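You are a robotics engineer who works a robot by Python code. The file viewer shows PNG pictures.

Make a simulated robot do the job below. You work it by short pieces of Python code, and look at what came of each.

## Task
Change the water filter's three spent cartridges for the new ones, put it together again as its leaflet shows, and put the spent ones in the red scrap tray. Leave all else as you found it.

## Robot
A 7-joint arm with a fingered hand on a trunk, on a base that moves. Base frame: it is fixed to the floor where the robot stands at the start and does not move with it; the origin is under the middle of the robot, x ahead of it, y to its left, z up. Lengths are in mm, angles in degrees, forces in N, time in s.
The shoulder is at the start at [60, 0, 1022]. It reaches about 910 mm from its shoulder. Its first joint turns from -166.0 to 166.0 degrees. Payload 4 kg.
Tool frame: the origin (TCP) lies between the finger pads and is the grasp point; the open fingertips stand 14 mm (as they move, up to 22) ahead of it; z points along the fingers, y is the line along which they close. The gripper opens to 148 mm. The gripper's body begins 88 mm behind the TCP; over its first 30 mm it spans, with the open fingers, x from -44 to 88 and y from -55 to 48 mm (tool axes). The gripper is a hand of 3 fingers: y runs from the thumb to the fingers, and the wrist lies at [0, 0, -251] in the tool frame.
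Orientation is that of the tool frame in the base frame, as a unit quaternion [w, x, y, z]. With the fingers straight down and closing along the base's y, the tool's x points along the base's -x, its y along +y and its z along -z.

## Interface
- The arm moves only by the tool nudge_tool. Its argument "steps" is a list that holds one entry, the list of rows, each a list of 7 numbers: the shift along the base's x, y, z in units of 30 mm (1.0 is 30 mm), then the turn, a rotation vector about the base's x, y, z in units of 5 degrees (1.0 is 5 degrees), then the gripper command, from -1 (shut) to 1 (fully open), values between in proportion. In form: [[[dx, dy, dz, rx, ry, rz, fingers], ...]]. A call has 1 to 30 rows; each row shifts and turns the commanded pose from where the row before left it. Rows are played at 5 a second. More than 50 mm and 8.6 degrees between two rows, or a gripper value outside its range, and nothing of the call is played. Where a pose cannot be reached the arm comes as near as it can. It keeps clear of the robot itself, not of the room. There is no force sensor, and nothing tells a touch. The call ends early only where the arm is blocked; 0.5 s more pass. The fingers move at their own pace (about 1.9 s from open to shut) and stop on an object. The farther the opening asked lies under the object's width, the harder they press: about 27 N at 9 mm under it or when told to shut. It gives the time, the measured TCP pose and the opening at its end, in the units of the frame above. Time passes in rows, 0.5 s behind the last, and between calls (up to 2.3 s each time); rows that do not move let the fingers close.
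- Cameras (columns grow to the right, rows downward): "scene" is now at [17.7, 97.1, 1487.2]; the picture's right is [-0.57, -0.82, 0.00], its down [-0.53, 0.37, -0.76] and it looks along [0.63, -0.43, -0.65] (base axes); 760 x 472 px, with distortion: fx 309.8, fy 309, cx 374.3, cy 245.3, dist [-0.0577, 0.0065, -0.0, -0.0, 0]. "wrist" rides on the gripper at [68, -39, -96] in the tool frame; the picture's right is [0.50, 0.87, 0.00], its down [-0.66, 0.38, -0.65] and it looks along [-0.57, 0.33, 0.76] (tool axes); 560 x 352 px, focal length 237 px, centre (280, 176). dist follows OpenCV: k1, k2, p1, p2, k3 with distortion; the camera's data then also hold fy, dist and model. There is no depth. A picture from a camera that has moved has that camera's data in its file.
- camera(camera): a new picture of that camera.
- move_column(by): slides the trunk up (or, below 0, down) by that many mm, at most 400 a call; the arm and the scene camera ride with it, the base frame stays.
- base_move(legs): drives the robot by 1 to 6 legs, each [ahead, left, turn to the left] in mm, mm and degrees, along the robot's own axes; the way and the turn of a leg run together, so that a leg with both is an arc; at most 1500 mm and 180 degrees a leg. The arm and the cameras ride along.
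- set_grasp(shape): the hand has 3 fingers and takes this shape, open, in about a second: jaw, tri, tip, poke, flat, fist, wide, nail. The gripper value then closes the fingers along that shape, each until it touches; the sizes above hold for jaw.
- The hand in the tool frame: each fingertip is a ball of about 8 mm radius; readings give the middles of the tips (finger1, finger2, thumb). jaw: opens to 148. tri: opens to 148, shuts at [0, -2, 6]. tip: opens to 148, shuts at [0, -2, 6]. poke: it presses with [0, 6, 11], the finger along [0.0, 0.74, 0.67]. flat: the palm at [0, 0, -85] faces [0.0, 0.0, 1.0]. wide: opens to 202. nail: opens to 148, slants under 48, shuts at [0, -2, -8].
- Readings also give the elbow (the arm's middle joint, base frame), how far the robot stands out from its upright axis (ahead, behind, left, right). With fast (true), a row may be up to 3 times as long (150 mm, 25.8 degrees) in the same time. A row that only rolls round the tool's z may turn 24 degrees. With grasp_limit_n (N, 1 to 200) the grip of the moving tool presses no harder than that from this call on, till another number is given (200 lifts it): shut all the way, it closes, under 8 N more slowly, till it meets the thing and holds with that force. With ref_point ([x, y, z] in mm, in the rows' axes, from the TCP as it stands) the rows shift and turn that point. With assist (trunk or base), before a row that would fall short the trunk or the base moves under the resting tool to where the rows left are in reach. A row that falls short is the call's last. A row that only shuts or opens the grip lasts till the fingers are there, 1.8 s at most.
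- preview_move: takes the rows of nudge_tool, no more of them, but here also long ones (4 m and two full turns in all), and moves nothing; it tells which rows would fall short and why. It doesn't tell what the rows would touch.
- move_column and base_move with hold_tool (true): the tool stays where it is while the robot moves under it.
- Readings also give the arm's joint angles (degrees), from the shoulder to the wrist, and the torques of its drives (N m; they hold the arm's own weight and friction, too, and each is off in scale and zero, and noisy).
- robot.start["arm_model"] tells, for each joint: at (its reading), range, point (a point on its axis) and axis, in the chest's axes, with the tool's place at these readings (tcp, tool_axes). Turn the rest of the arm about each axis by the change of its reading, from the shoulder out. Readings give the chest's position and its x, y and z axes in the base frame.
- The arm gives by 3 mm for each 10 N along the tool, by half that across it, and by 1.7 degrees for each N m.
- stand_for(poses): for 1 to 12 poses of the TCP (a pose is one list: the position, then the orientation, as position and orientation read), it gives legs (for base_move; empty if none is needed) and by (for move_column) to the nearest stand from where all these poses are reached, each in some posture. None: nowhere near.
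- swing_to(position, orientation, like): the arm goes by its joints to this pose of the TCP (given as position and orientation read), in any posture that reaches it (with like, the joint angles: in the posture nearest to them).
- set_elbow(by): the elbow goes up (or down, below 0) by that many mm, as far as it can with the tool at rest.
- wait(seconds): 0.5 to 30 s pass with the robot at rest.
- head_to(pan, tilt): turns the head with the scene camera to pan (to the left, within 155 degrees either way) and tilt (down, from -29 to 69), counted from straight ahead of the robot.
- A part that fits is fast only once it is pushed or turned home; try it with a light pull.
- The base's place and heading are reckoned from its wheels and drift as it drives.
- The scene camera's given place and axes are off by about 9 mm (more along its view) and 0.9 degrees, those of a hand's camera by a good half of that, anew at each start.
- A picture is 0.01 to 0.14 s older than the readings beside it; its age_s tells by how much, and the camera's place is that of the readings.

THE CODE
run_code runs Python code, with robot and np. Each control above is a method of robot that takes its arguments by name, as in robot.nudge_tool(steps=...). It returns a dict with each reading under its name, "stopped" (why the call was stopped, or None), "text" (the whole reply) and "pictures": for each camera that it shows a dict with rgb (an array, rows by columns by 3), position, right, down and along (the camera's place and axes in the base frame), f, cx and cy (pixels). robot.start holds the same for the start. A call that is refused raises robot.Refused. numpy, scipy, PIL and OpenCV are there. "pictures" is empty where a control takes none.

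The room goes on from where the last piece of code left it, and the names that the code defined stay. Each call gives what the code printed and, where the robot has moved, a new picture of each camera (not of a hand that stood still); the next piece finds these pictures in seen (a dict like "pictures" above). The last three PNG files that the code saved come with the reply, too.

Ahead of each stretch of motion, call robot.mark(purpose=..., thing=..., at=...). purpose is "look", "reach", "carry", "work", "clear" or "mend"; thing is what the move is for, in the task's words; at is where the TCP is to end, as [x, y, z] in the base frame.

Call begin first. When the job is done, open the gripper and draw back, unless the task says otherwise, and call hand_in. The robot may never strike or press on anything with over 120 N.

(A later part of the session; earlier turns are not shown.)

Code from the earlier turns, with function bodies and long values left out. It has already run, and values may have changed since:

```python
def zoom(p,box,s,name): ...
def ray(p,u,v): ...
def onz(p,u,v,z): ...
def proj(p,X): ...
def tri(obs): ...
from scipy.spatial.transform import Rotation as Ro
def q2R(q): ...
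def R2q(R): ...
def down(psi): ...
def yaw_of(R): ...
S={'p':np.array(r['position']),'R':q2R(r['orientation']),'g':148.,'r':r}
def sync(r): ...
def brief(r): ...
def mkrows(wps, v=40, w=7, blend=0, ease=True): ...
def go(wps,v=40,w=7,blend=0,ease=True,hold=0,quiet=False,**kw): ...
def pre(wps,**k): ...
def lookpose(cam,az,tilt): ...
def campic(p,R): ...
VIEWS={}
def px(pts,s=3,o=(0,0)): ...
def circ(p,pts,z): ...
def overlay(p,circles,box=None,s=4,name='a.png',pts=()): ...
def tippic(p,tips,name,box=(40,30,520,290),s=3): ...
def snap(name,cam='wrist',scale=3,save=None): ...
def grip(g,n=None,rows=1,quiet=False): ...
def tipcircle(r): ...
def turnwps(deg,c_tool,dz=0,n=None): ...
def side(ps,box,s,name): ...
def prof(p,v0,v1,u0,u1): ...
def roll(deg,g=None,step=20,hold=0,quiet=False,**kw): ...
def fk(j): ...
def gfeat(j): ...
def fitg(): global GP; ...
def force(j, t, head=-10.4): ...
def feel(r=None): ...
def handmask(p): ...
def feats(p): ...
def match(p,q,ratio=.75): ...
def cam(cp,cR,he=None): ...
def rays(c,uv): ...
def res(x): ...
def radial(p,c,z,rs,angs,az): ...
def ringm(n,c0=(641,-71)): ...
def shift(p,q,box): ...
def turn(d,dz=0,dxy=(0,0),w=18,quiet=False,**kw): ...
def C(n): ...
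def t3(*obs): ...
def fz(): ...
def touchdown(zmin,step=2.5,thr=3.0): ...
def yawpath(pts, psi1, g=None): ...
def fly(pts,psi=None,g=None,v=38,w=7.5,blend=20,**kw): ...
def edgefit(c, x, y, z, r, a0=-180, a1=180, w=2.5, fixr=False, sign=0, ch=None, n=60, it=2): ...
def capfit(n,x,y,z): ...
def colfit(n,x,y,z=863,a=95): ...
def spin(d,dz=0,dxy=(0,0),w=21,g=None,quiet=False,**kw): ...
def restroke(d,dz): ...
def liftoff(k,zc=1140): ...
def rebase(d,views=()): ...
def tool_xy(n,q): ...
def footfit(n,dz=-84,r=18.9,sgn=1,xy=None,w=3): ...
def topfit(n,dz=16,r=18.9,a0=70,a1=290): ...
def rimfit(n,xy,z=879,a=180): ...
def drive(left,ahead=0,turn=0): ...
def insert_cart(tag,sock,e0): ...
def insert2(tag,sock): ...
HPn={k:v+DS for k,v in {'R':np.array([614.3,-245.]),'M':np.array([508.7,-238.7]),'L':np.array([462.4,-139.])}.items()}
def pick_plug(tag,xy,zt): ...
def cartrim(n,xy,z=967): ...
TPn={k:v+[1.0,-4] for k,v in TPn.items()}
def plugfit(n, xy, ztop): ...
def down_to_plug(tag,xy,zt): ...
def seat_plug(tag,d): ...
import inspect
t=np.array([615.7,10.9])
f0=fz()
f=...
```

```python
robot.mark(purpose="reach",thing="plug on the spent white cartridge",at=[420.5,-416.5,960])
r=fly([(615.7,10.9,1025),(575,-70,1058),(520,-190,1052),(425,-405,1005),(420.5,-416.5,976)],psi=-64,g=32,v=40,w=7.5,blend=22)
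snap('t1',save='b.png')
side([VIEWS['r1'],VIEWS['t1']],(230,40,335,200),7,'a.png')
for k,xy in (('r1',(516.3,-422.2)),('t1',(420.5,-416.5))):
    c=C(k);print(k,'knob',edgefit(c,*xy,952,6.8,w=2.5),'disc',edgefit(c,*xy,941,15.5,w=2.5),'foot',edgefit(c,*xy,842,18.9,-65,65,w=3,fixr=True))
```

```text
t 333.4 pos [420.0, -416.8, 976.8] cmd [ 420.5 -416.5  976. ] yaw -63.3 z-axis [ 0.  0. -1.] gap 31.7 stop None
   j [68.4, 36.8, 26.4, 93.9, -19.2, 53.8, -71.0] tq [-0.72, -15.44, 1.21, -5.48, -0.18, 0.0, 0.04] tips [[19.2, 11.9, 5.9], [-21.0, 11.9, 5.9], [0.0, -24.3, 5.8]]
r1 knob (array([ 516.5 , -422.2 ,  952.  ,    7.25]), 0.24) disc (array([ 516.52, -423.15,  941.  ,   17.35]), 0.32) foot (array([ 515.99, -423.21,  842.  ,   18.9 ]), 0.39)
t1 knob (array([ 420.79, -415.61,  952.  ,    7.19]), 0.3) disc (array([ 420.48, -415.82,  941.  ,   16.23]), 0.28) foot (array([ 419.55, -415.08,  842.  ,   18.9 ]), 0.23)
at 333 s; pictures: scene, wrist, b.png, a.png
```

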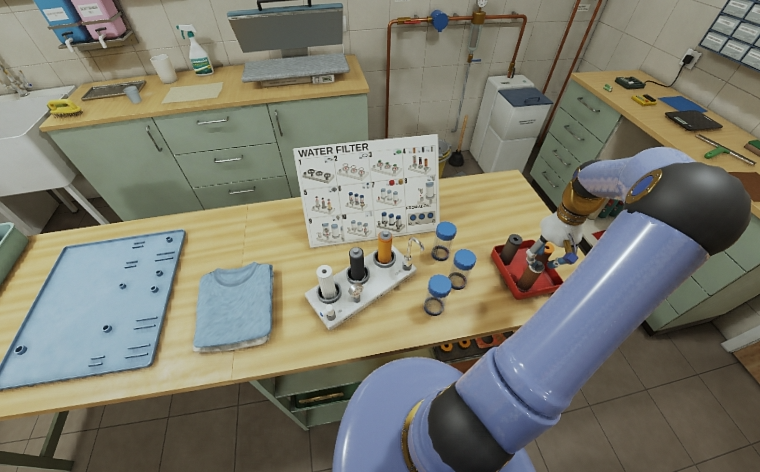

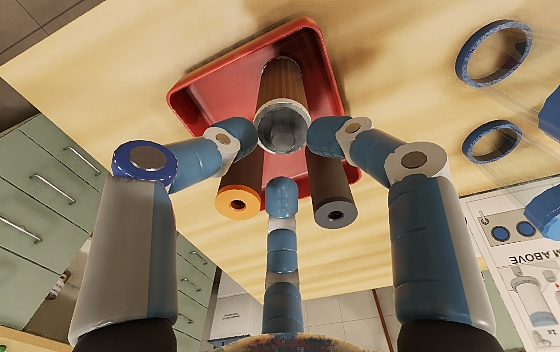

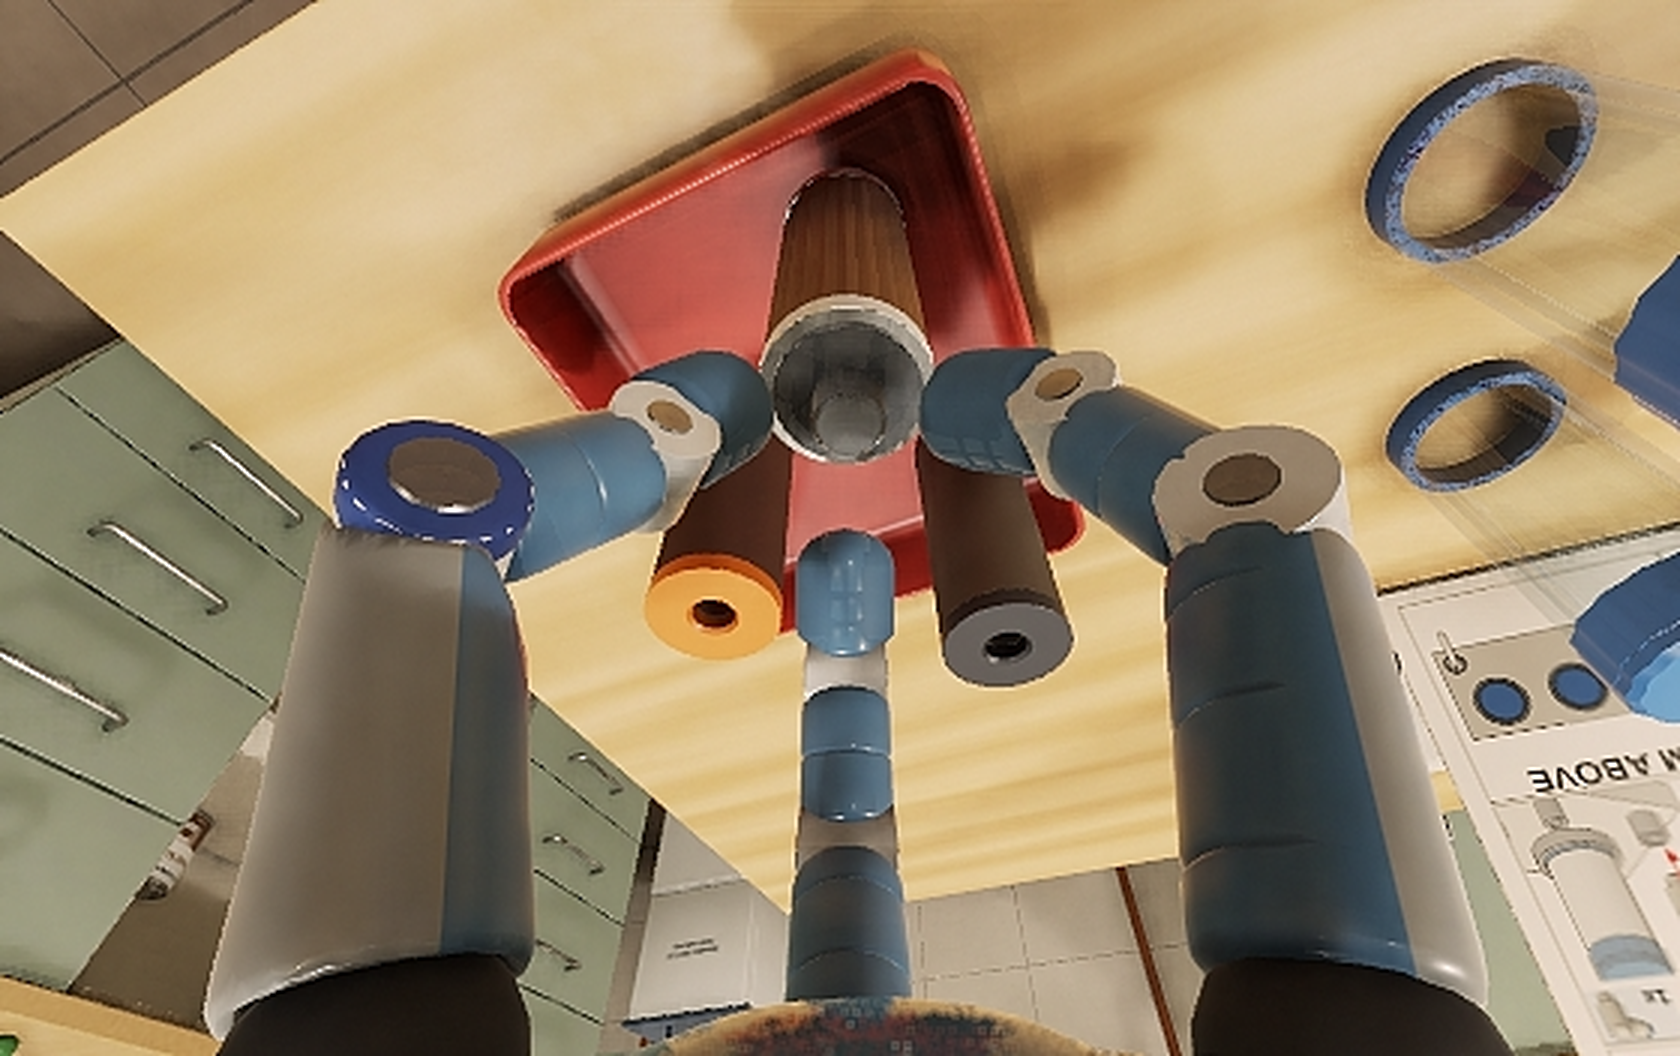

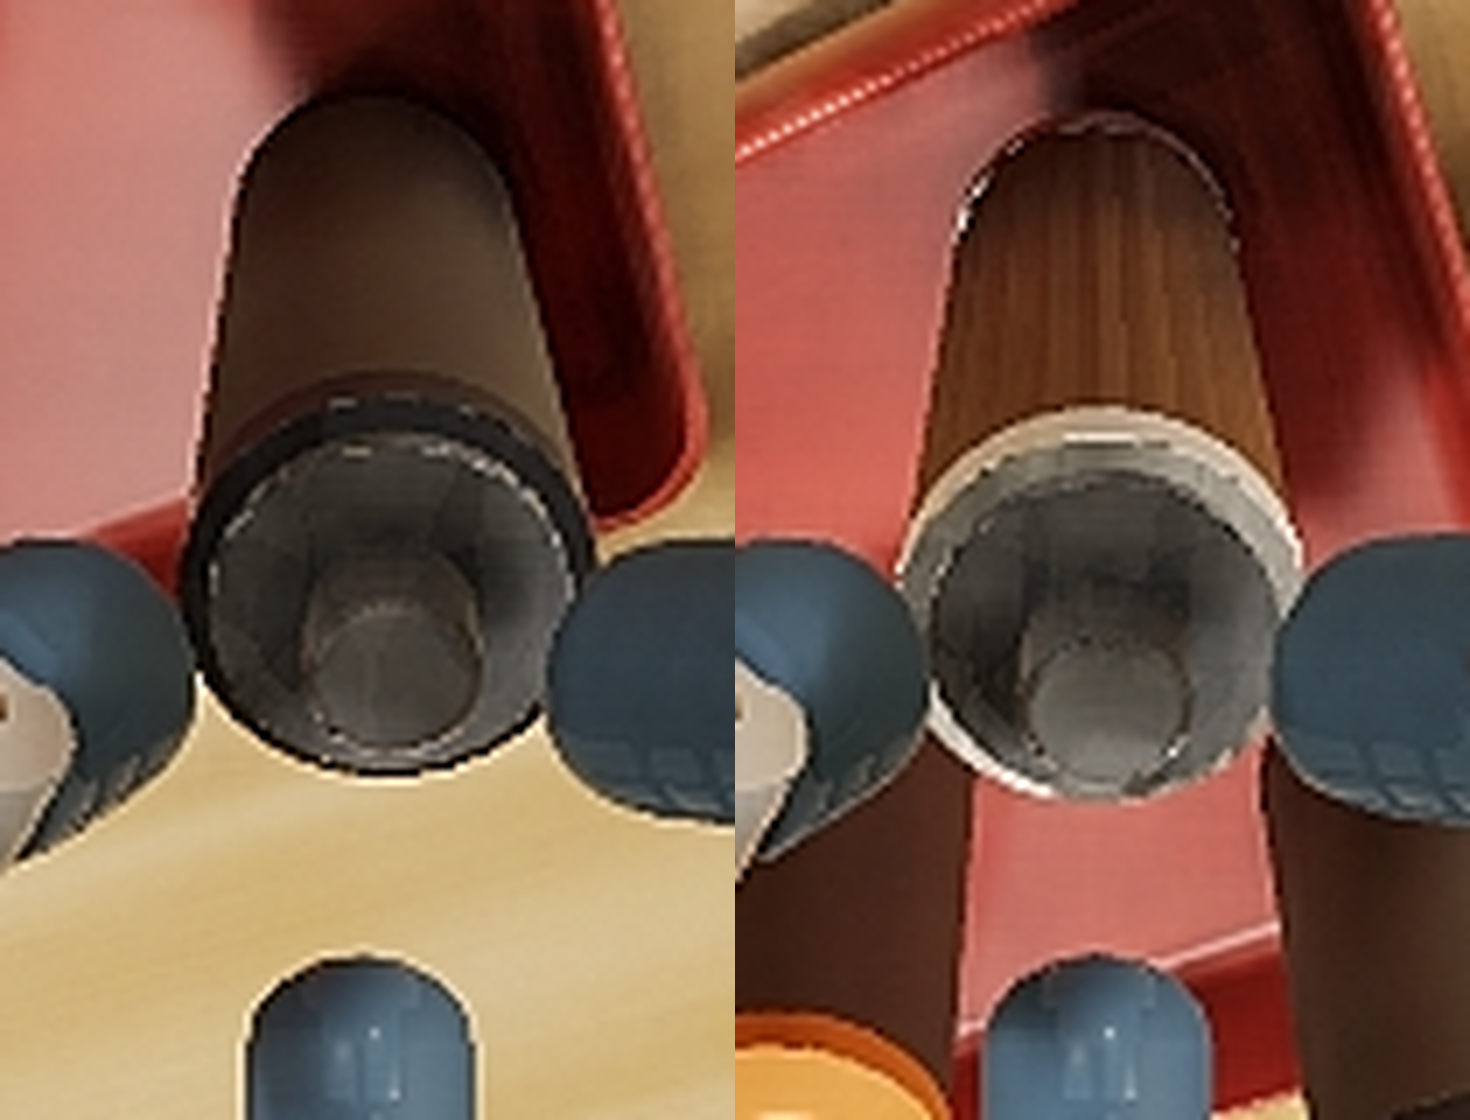

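```python
down_to_plug('t2',(420.8,-416.2),951)
side([VIEWS['q2c'],VIEWS['r2'],VIEWS['t2']],(235,80,335,200),6,'a.png')
for k,xy in (('q2c',VIEWS['q2c']['cp'][:2]),('r2',(516.3,-422.2)),('t2',(420.8,-416.2))):
    c=C(k);q,e=edgefit(c,*xy,952,7,w=2);print(k,VIEWS[k]['cp'],'knob',q,e,tool_xy(k,q))
```

```text
t 335.1 pos [419.7, -416.3, 960.6] cmd [ 420.8 -416.2  959.3] yaw -63.3 z-axis [ 0.002 -0.001 -1.   ] gap 26.0 stop None
   j [67.7, 38.5, 25.6, 94.4, -20.1, 51.7, -70.2] tq [-0.32, -15.35, 1.31, -5.33, -0.06, 0.06, 0.0] tips [[17.8, 11.0, 6.4], [-17.9, 11.0, 6.2], [0.2, -20.4, 6.1]]
   F [-0.4  0.4 -0.2] M [-0.11 -0.03 -0.02] tips (array([-0. ,  0.4]), 20.8)
q2c [ 460.5  -488.5   964.62] knob [ 463.72 -488.07  952.      6.84] 0.4 [-1.2  3. ]
r2 [ 516.3 -422.2  960.3] knob [ 517.85 -422.32  952.      7.39] 0.42 [-0.9  1.3]
t2 [ 420.8 -416.2  959.3] knob [ 420.29 -415.2   952.      7.35] 0.23 [ 1.1 -0. ]
at 335 s; pictures: scene, wrist, a.png
```

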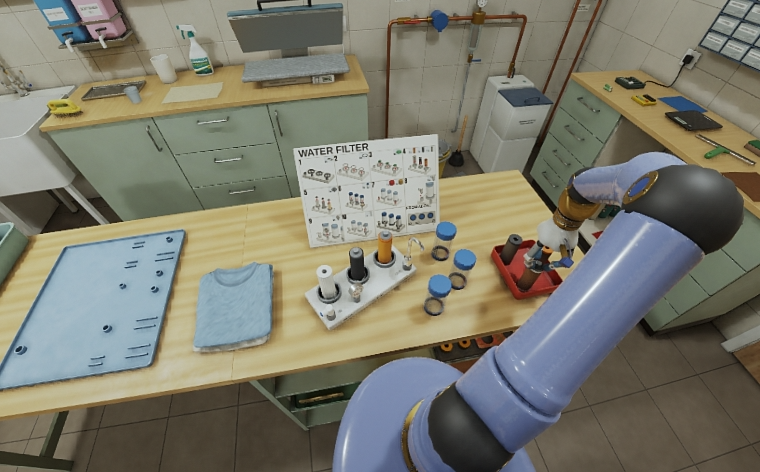

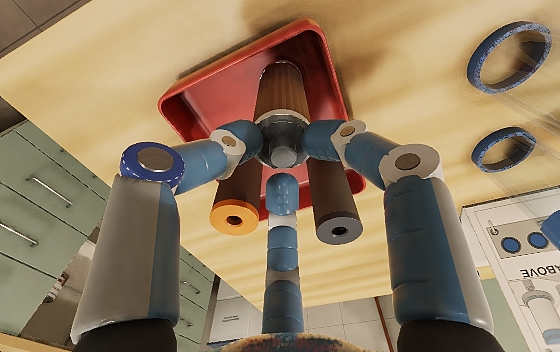

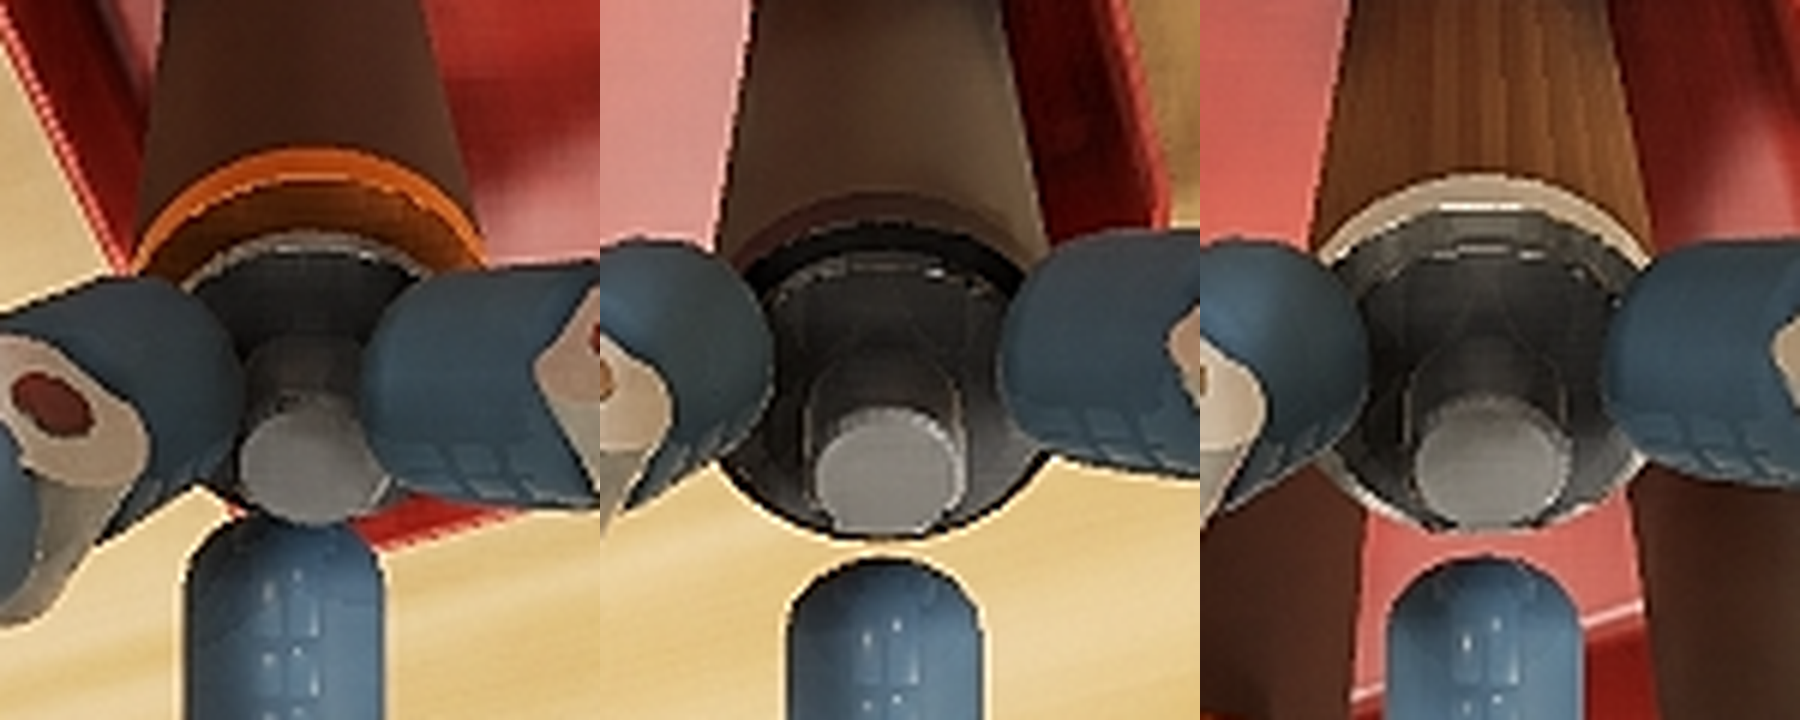

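```python
grip(0,9,rows=2);feel();snap('t3')
robot.mark(purpose="carry",thing="plug for the white cartridge",at=[594,104.8,989])
r=go([(S['p']+[0,0,34],None,None)],v=6);feel();snap('t4')
side([VIEWS['q6'],VIEWS['t3'],VIEWS['t4']],(235,60,335,200),6,'a.png')
```

```text
t 336.0 pos [421.3, -417.1, 962.7] cmd [ 420.8 -416.2  959.3] yaw -63.3 z-axis [ 0.001 -0.003 -1.   ] gap 12.3 stop None
   j [67.7, 38.3, 25.6, 94.3, -20.0, 51.8, -70.3] tq [-0.47, -13.05, 1.09, -4.28, -0.05, -0.18, 0.01] tips [[15.3, 8.5, 6.7], [-12.7, 7.9, 7.4], [-0.1, -15.9, 7.2]]
   F [ 0.4  0.  -5.4] M [-0.16 -0.02 -0.03] tips (array([1.5, 0.2]), 16.1)
t 338.0 pos [420.6, -416.6, 993.6] cmd [ 420.8 -416.2  993.3] yaw -63.3 z-axis [-0.001 -0.002 -1.   ] gap 13.9 stop None
   j [68.4, 35.4, 26.6, 92.8, -18.3, 56.1, -71.6] tq [-0.63, -14.4, 1.23, -5.98, -0.06, 0.11, 0.01] tips [[16.2, 10.0, 6.8], [-14.8, 7.0, 6.6], [0.5, -15.1, 6.4]]
   F [ 0.4 -0.4 -0.3] M [ 0.1   0.17 -0.03] tips (array([1.3, 1.8]), 17.0)
at 338 s; pictures: scene, wrist, a.png
```

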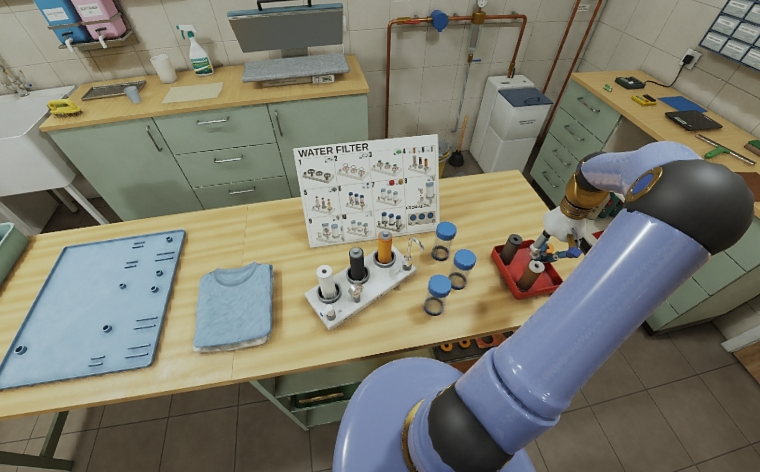

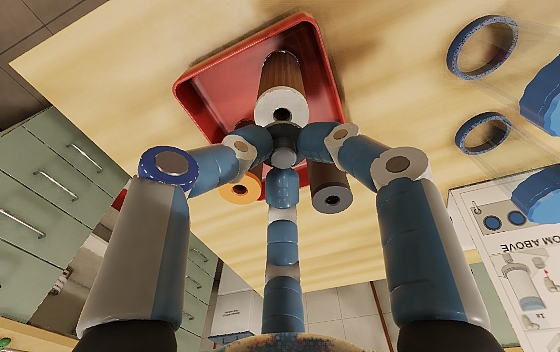

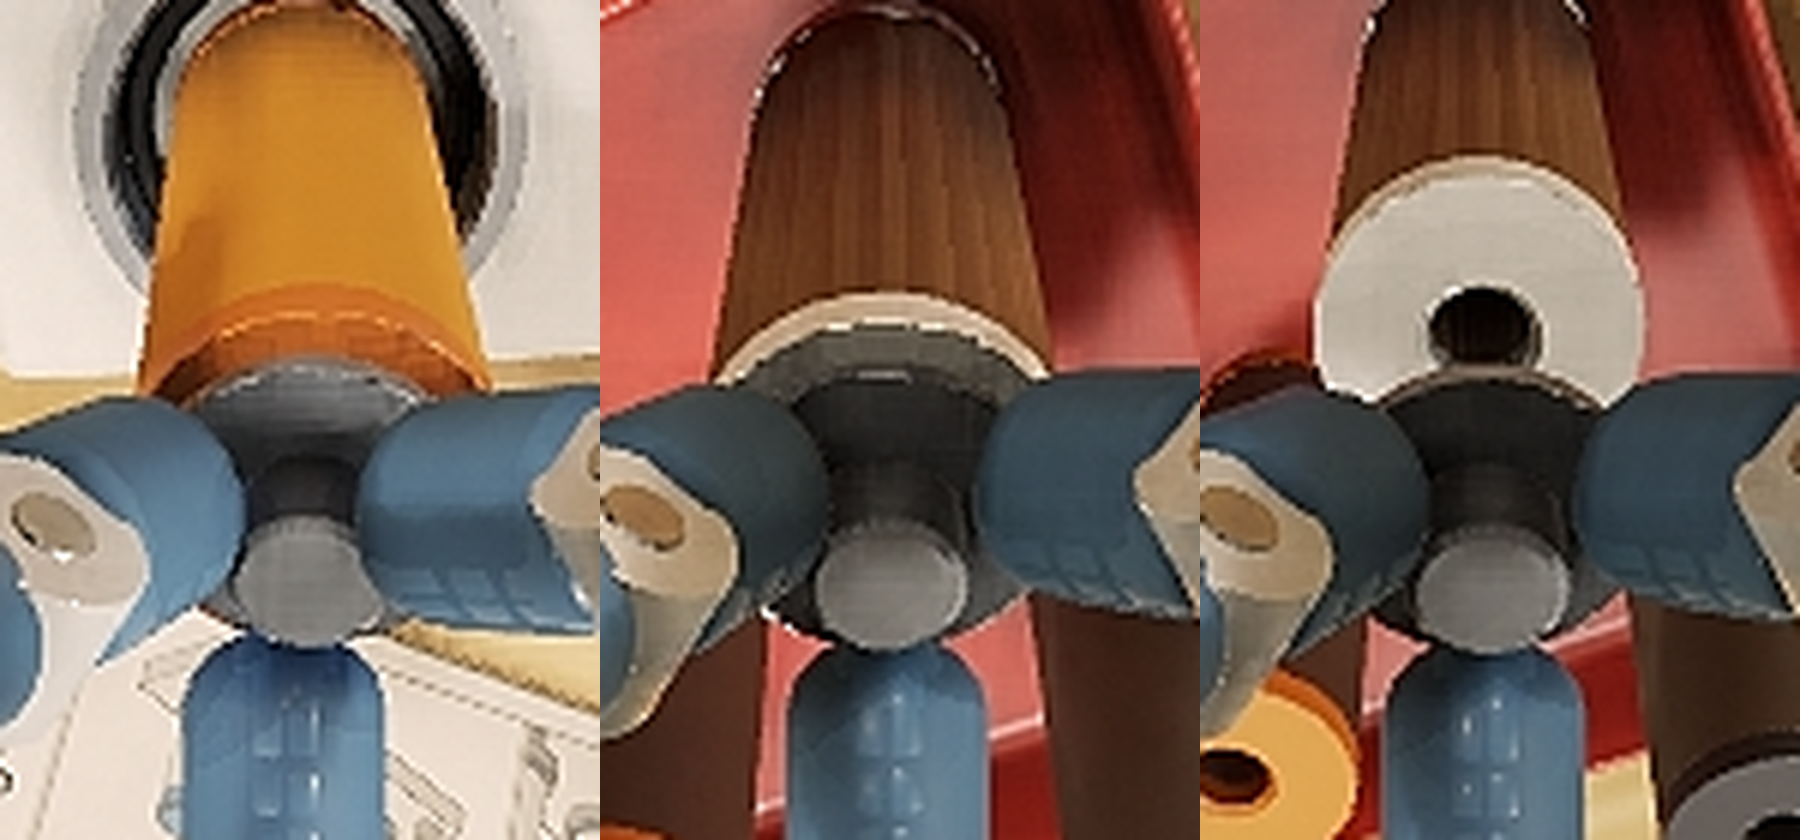

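```python
r=fly([(425,-400,1030),(490,-200,1066),(545,0,1062),(592,98,1040),(594,104.5,1022)],psi=-18,v=38,w=7.5,blend=22)
feel();snap('t5');zoom(VIEWS['t5'],(245,80,320,185),10,'a.png')
c=C('t5');print('rim',edgefit(c,594,104.8,967,19,-110,110,w=3.5,n=70),'bore',edgefit(c,594,104.8,967,6.5,-120,120,w=2.5,n=50))
p=VIEWS['t5']['cp']
for k in ('t5','q6','s3'):
    p=VIEWS[k]['cp'];c=C(k);q,e=edgefit(c,*p[:2],p[2]-8,7,w=2);q2,e2=edgefit(c,*p[:2],p[2]-19,15.5,-45,45,w=2.5,fixr=True);print(k,'knob',q,e,tool_xy(k,q),'disc',q2,e2,tool_xy(k,q2))
```

```text
t 342.2 pos [591.8, 104.9, 1020.0] cmd [ 594.   104.5 1022. ] yaw -17.4 z-axis [-0.004  0.001 -1.   ] gap 13.9 stop None
   j [15.5, 30.4, 48.4, 104.5, -26.5, 57.4, -38.1] tq [-0.02, -12.12, 1.9, -5.45, -0.04, -0.01, -0.01] tips [[16.2, 10.0, 6.8], [-14.8, 7.0, 6.6], [0.5, -15.1, 6.4]]
   F [-0.  -0.3 -0.7] M [ 0.09 -0.05 -0.01] tips (array([1.3, 1.8]), 17.0)
rim (array([594.89, 103.72, 967.  ,  19.4 ]), 0.11) bore (array([595.1 , 104.38, 967.  ,   6.76]), 0.23)
t5 knob [ 594.4   104.52 1014.      7.3 ] 0.27 [-0.4  0.1] disc [ 592.59  104.19 1003.     15.5 ] 0.13 [ 1.2 -0.7]
q6 knob [643.06 -80.12 980.5    7.45] 0.44 [1.6 1.5] disc [642.1  -81.26 969.5   15.5 ] 0.68 [2.1 0.1]
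s3 knob [618.33  12.49 979.     6.79] 0.38 [-2.   2.3] disc [617.55  12.51 968.    15.5 ] 0.38 [-1.3  2.1]
at 342 s; pictures: scene, wrist, a.png
```

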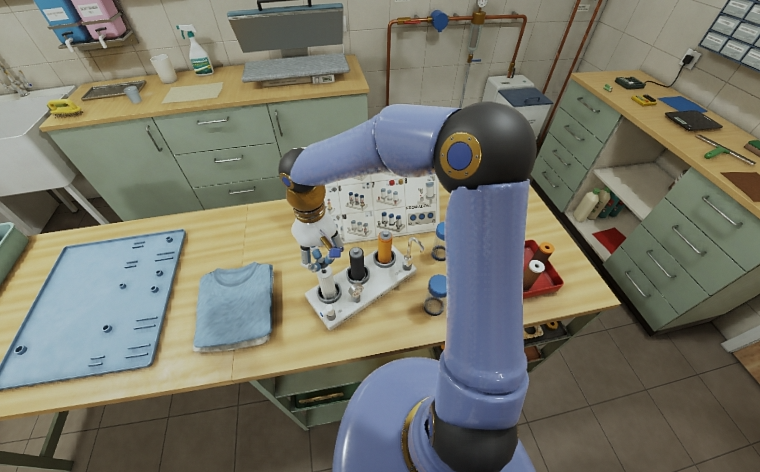

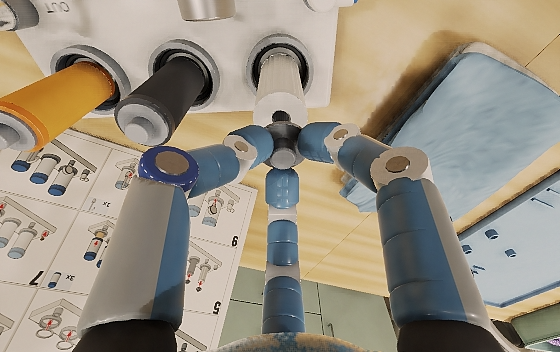

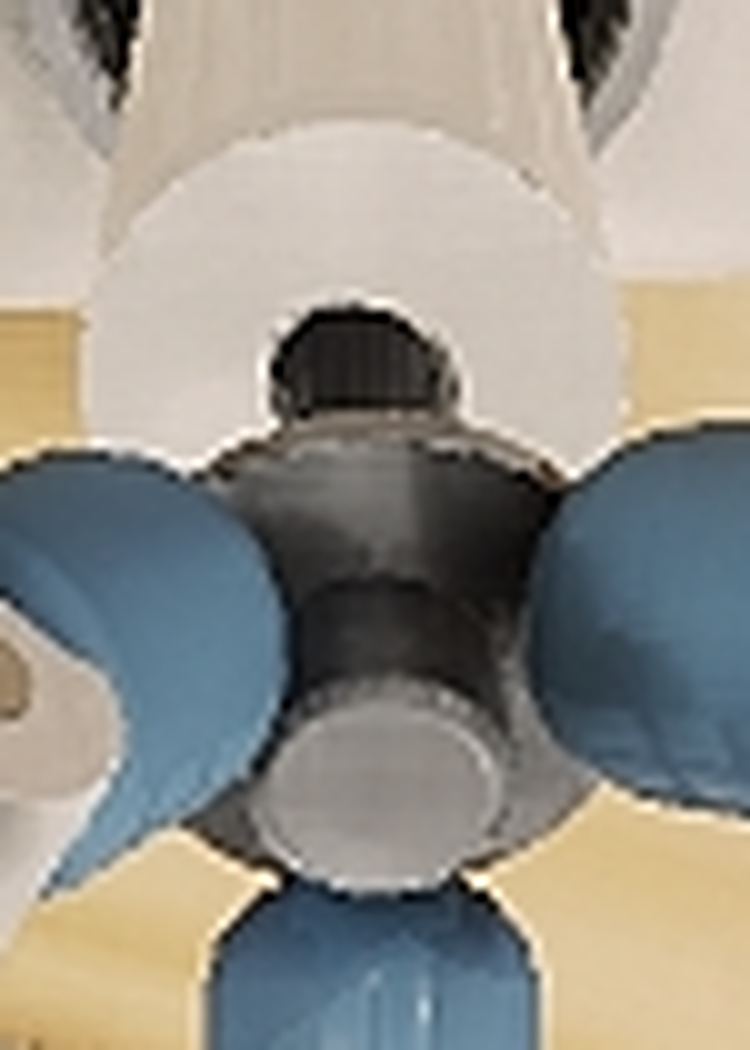

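```python
seat_plug('t6',np.array([0.4,-1.0]))
```

```text
t 344.0 pos [594.1, 104.0, 997.6] cmd [594.4 103.5 997. ] yaw -17.4 z-axis [-0.004  0.001 -1.   ] gap 14.6 stop None
   j [14.4, 32.5, 46.6, 105.7, -28.5, 54.4, -36.9] tq [-0.56, -12.02, 1.84, -5.6, -0.13, 0.02, 0.01] tips [[16.2, 10.0, 6.8], [-14.8, 7.0, 6.6], [0.5, -15.1, 6.4]]
   F [ 1.1  0.4 -1.6] M [-0.16  0.16 -0.03] tips (array([1.3, 1.8]), 17.0)
t 344.9 pos [595.3, 102.8, 989.8] cmd [594.4 103.5 989.5] yaw -17.4 z-axis [-0.004  0.001 -1.   ] gap 14.6 stop None
   j [13.8, 33.3, 45.9, 105.9, -29.1, 53.5, -36.4] tq [-0.29, -12.22, 1.91, -5.16, -0.1, 0.05, 0.01] tips [[16.2, 10.0, 6.8], [-14.8, 7.0, 6.6], [0.5, -15.1, 6.4]]
   F [ 0.3  0.1 -1.8] M [-0.09  0.02 -0.03] tips (array([1.3, 1.8]), 17.0)
  z 988.0 [594.8, 102.6, 989.4] [-0.1 -1.  -3.9]
True
at 345 s; pictures: scene, wrist, a.png
```

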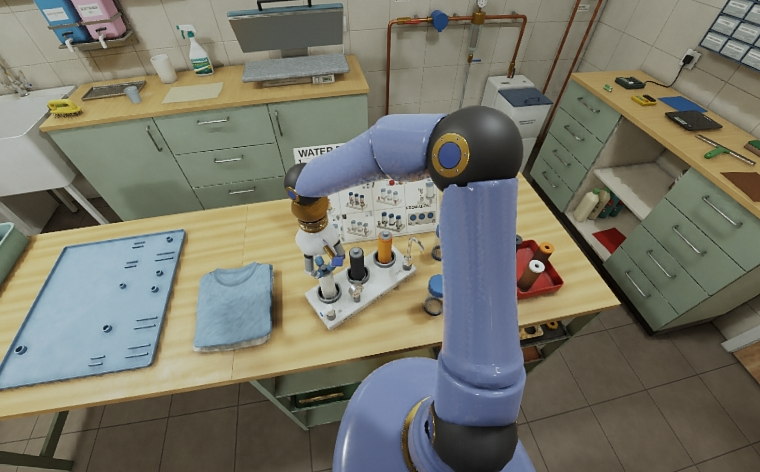

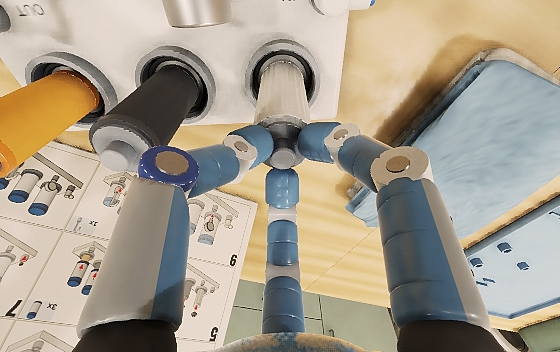

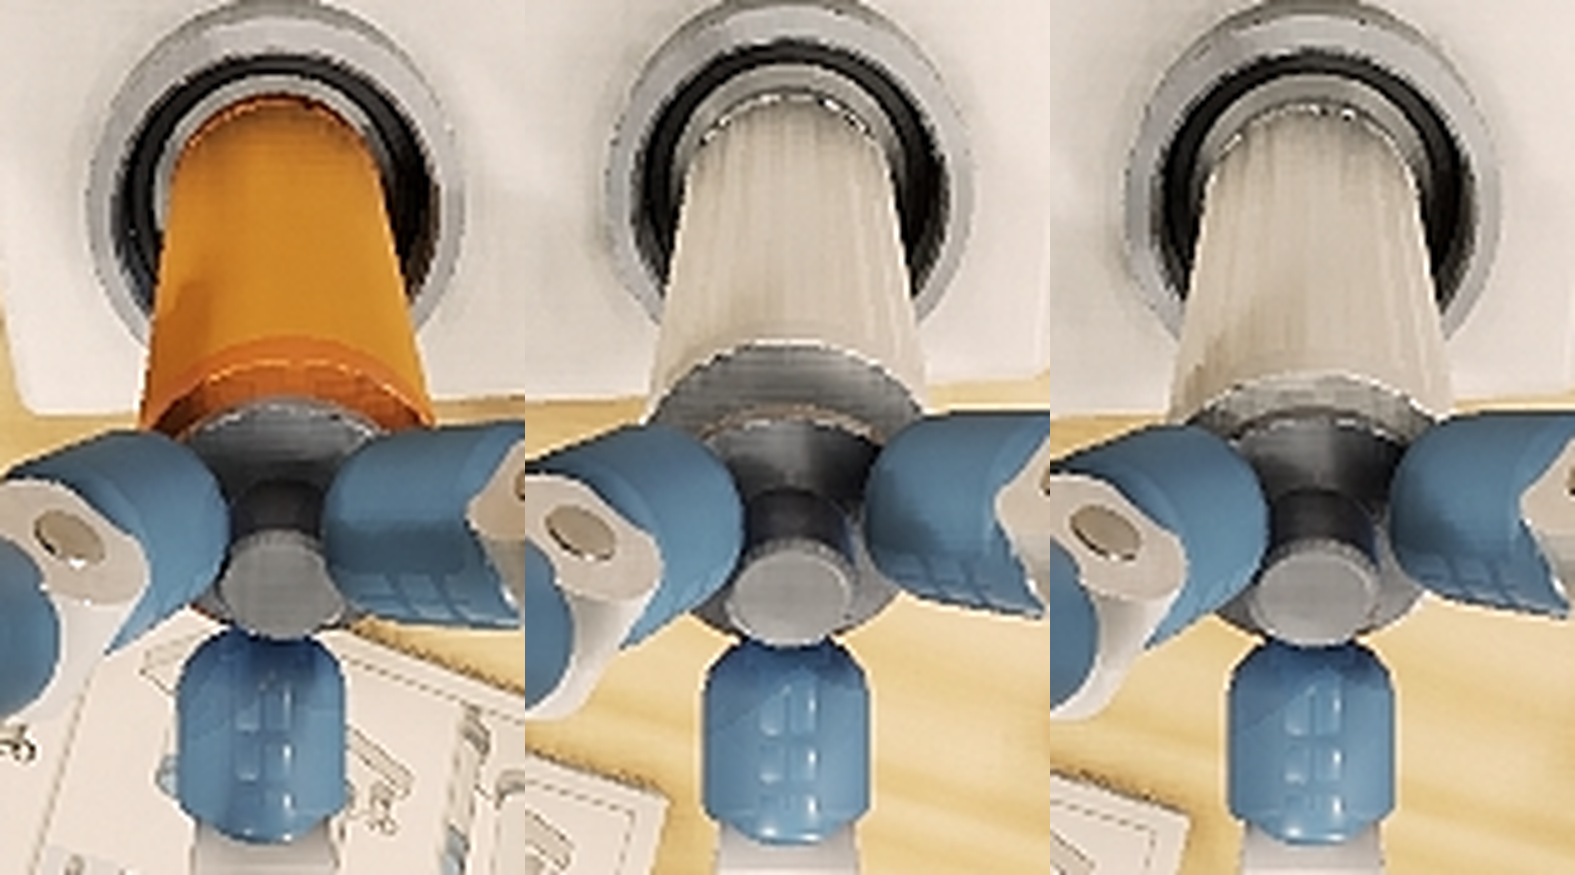

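```python
robot.mark(purpose="clear",thing="plug of the white cartridge",at=[594.4,103.5,1020])
r=go([([594.4,103.5,989.8],None,None)],v=3,ease=False,quiet=True)
grip(36,quiet=True);snap('t7')
side([VIEWS['q7'],VIEWS['s4'],VIEWS['t7']],(230,60,335,215),5,'a.png')
for k,v in VIEWS.items():
    if k[0] in 'ahml' and 'cp' in v: print(k,v['cp'].round(1),round(float(np.degrees(np.arctan2(-v['cR'].as_matrix()[0,1],v['cR'].as_matrix()[1,1]))),0),end=' | ')
side([VIEWS['h2'],VIEWS['m6'],VIEWS['l6']],(190,0,380,260),3.2,'b.png')
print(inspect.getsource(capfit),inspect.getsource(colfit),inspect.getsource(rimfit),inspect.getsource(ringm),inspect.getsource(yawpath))
```

```text
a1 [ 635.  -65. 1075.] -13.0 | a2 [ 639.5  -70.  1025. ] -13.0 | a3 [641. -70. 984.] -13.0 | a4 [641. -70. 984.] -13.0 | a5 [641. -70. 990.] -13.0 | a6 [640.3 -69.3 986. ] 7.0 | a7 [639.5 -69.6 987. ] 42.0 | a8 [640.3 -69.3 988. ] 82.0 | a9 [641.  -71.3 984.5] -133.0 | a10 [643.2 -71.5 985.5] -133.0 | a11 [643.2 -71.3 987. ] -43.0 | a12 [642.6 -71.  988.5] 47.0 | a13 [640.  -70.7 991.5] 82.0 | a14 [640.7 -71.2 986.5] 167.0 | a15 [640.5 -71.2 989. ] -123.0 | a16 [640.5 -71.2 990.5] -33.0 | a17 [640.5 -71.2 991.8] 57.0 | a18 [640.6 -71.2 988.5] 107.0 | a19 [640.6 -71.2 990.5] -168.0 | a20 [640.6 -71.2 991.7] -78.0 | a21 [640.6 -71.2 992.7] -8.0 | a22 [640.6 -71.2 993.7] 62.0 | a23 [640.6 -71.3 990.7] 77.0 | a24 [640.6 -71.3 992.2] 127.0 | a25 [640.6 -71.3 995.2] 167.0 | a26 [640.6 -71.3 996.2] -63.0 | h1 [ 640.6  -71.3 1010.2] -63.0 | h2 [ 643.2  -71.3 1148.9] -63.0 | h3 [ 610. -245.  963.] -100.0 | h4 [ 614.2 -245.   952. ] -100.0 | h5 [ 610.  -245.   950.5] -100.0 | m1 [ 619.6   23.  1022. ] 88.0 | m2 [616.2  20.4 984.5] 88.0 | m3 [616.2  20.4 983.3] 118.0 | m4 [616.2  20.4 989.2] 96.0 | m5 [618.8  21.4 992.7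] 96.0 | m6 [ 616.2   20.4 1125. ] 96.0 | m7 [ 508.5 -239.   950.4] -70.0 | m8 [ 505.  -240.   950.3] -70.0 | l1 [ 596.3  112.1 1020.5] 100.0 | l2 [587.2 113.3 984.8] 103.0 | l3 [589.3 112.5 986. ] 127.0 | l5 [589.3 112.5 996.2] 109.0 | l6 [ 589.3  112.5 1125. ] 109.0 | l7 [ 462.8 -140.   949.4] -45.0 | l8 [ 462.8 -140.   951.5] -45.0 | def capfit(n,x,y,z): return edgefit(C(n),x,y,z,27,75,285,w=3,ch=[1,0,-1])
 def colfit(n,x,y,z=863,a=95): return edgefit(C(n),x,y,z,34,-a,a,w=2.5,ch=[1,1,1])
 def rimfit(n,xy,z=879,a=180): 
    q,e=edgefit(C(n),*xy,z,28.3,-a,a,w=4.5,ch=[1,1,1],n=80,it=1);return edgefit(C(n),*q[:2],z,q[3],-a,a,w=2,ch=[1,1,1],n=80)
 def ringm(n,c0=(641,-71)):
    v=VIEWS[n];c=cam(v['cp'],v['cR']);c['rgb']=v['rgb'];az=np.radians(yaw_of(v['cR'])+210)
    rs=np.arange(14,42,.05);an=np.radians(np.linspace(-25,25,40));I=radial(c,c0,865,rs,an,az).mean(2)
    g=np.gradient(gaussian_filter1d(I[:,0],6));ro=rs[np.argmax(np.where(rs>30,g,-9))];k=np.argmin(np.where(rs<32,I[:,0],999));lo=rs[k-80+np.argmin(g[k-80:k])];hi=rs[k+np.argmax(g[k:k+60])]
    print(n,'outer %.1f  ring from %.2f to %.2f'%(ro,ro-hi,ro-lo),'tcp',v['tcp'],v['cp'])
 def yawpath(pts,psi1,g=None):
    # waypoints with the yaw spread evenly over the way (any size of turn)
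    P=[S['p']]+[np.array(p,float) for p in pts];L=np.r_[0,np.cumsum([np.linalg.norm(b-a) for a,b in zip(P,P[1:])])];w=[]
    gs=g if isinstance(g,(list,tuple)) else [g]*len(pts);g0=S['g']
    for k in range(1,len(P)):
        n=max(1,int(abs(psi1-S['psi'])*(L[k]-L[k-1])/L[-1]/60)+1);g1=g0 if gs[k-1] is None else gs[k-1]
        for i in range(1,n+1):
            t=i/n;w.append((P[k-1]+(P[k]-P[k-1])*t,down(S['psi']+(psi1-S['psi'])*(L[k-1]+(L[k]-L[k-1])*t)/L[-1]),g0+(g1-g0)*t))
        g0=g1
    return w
at 347 s; pictures: scene, wrist, a.png, b.png
```

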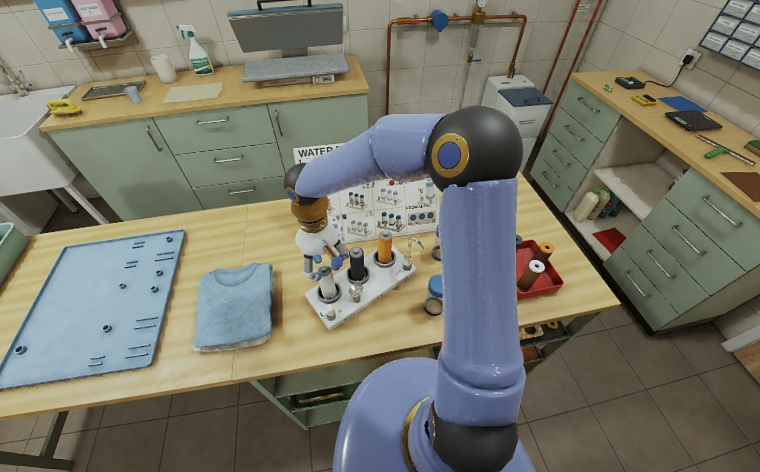

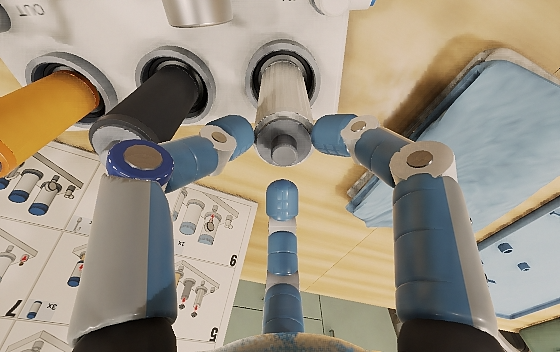

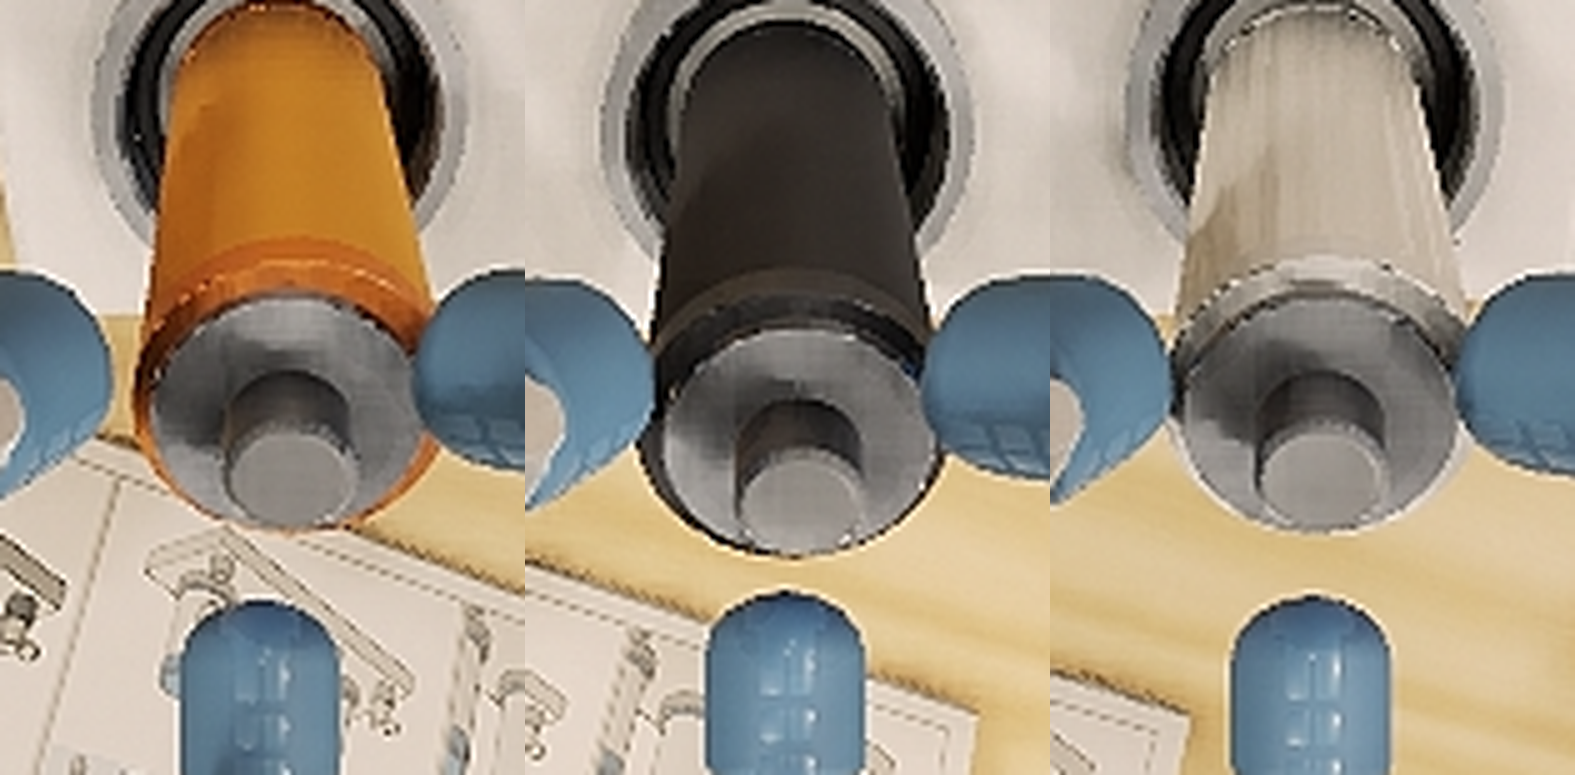

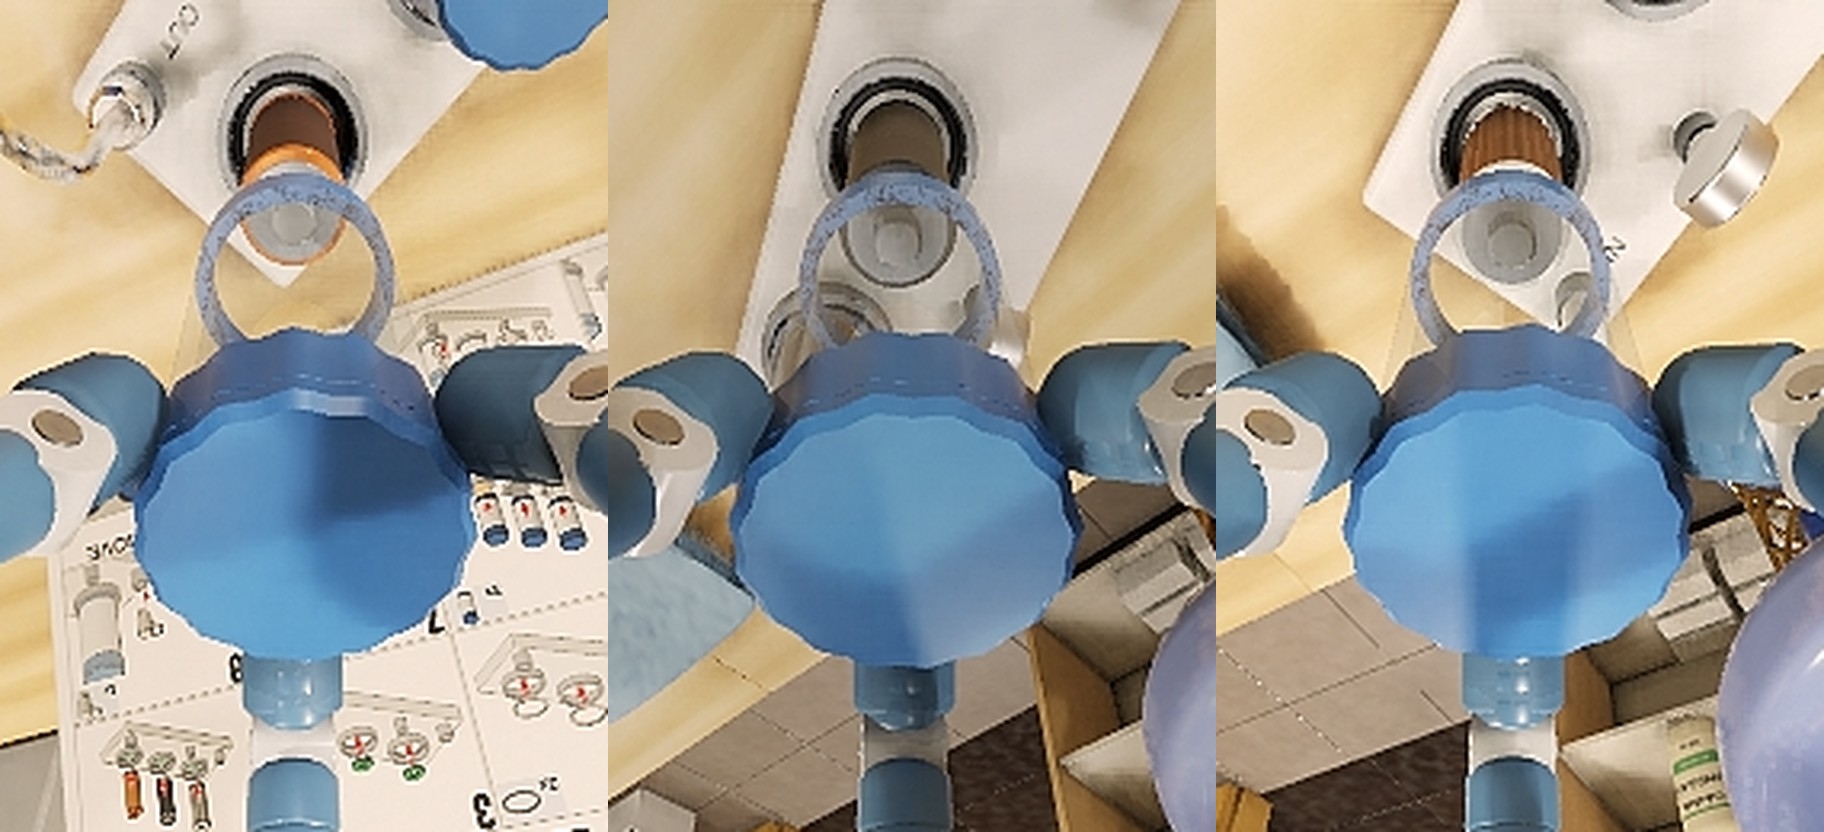

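```python
robot.mark(purpose="reach",thing="left housing",at=[463,-149,953])
r=fly([(594.4,103.5,1022),(560,50,1034),(470,-135,1018),(463,-149,992)],psi=55,g=[36,50,74,74],v=34,w=11,blend=18)
print(r["joints allow a turn about the tool's z of"])
snap('u1',save='b.png');q,e=capfit('u1',463,-149,956.5);print(q,e)
c=C('u1');q2,e2=edgefit(c,463,-149,838,27,-80,80,w=5);print('foot',q2,e2)
overlay(c,[(*q,),(*q2,)],(190,0,380,230),5,'a.png')
```

```text
t 350.0 pos [462.0, -148.6, 992.9] cmd [ 463. -149.  992.] yaw 55.9 z-axis [-0.003  0.001 -1.   ] gap 72.6 stop None
   j [80.0, 28.4, 72.7, 128.0, -36.7, 49.3, -138.6] tq [-0.13, -8.05, 2.18, -4.56, -0.17, -0.07, 0.0] tips [[37.3, 22.3, 5.7], [-37.6, 22.2, 6.2], [0.0, -44.1, 6.3]]
[340.0, -60.0]
[ 459.87 -148.09  956.5    27.33] 0.27
foot [ 460.23 -147.3   838.     26.37] 0.36
at 350 s; pictures: scene, wrist, b.png, a.png
```

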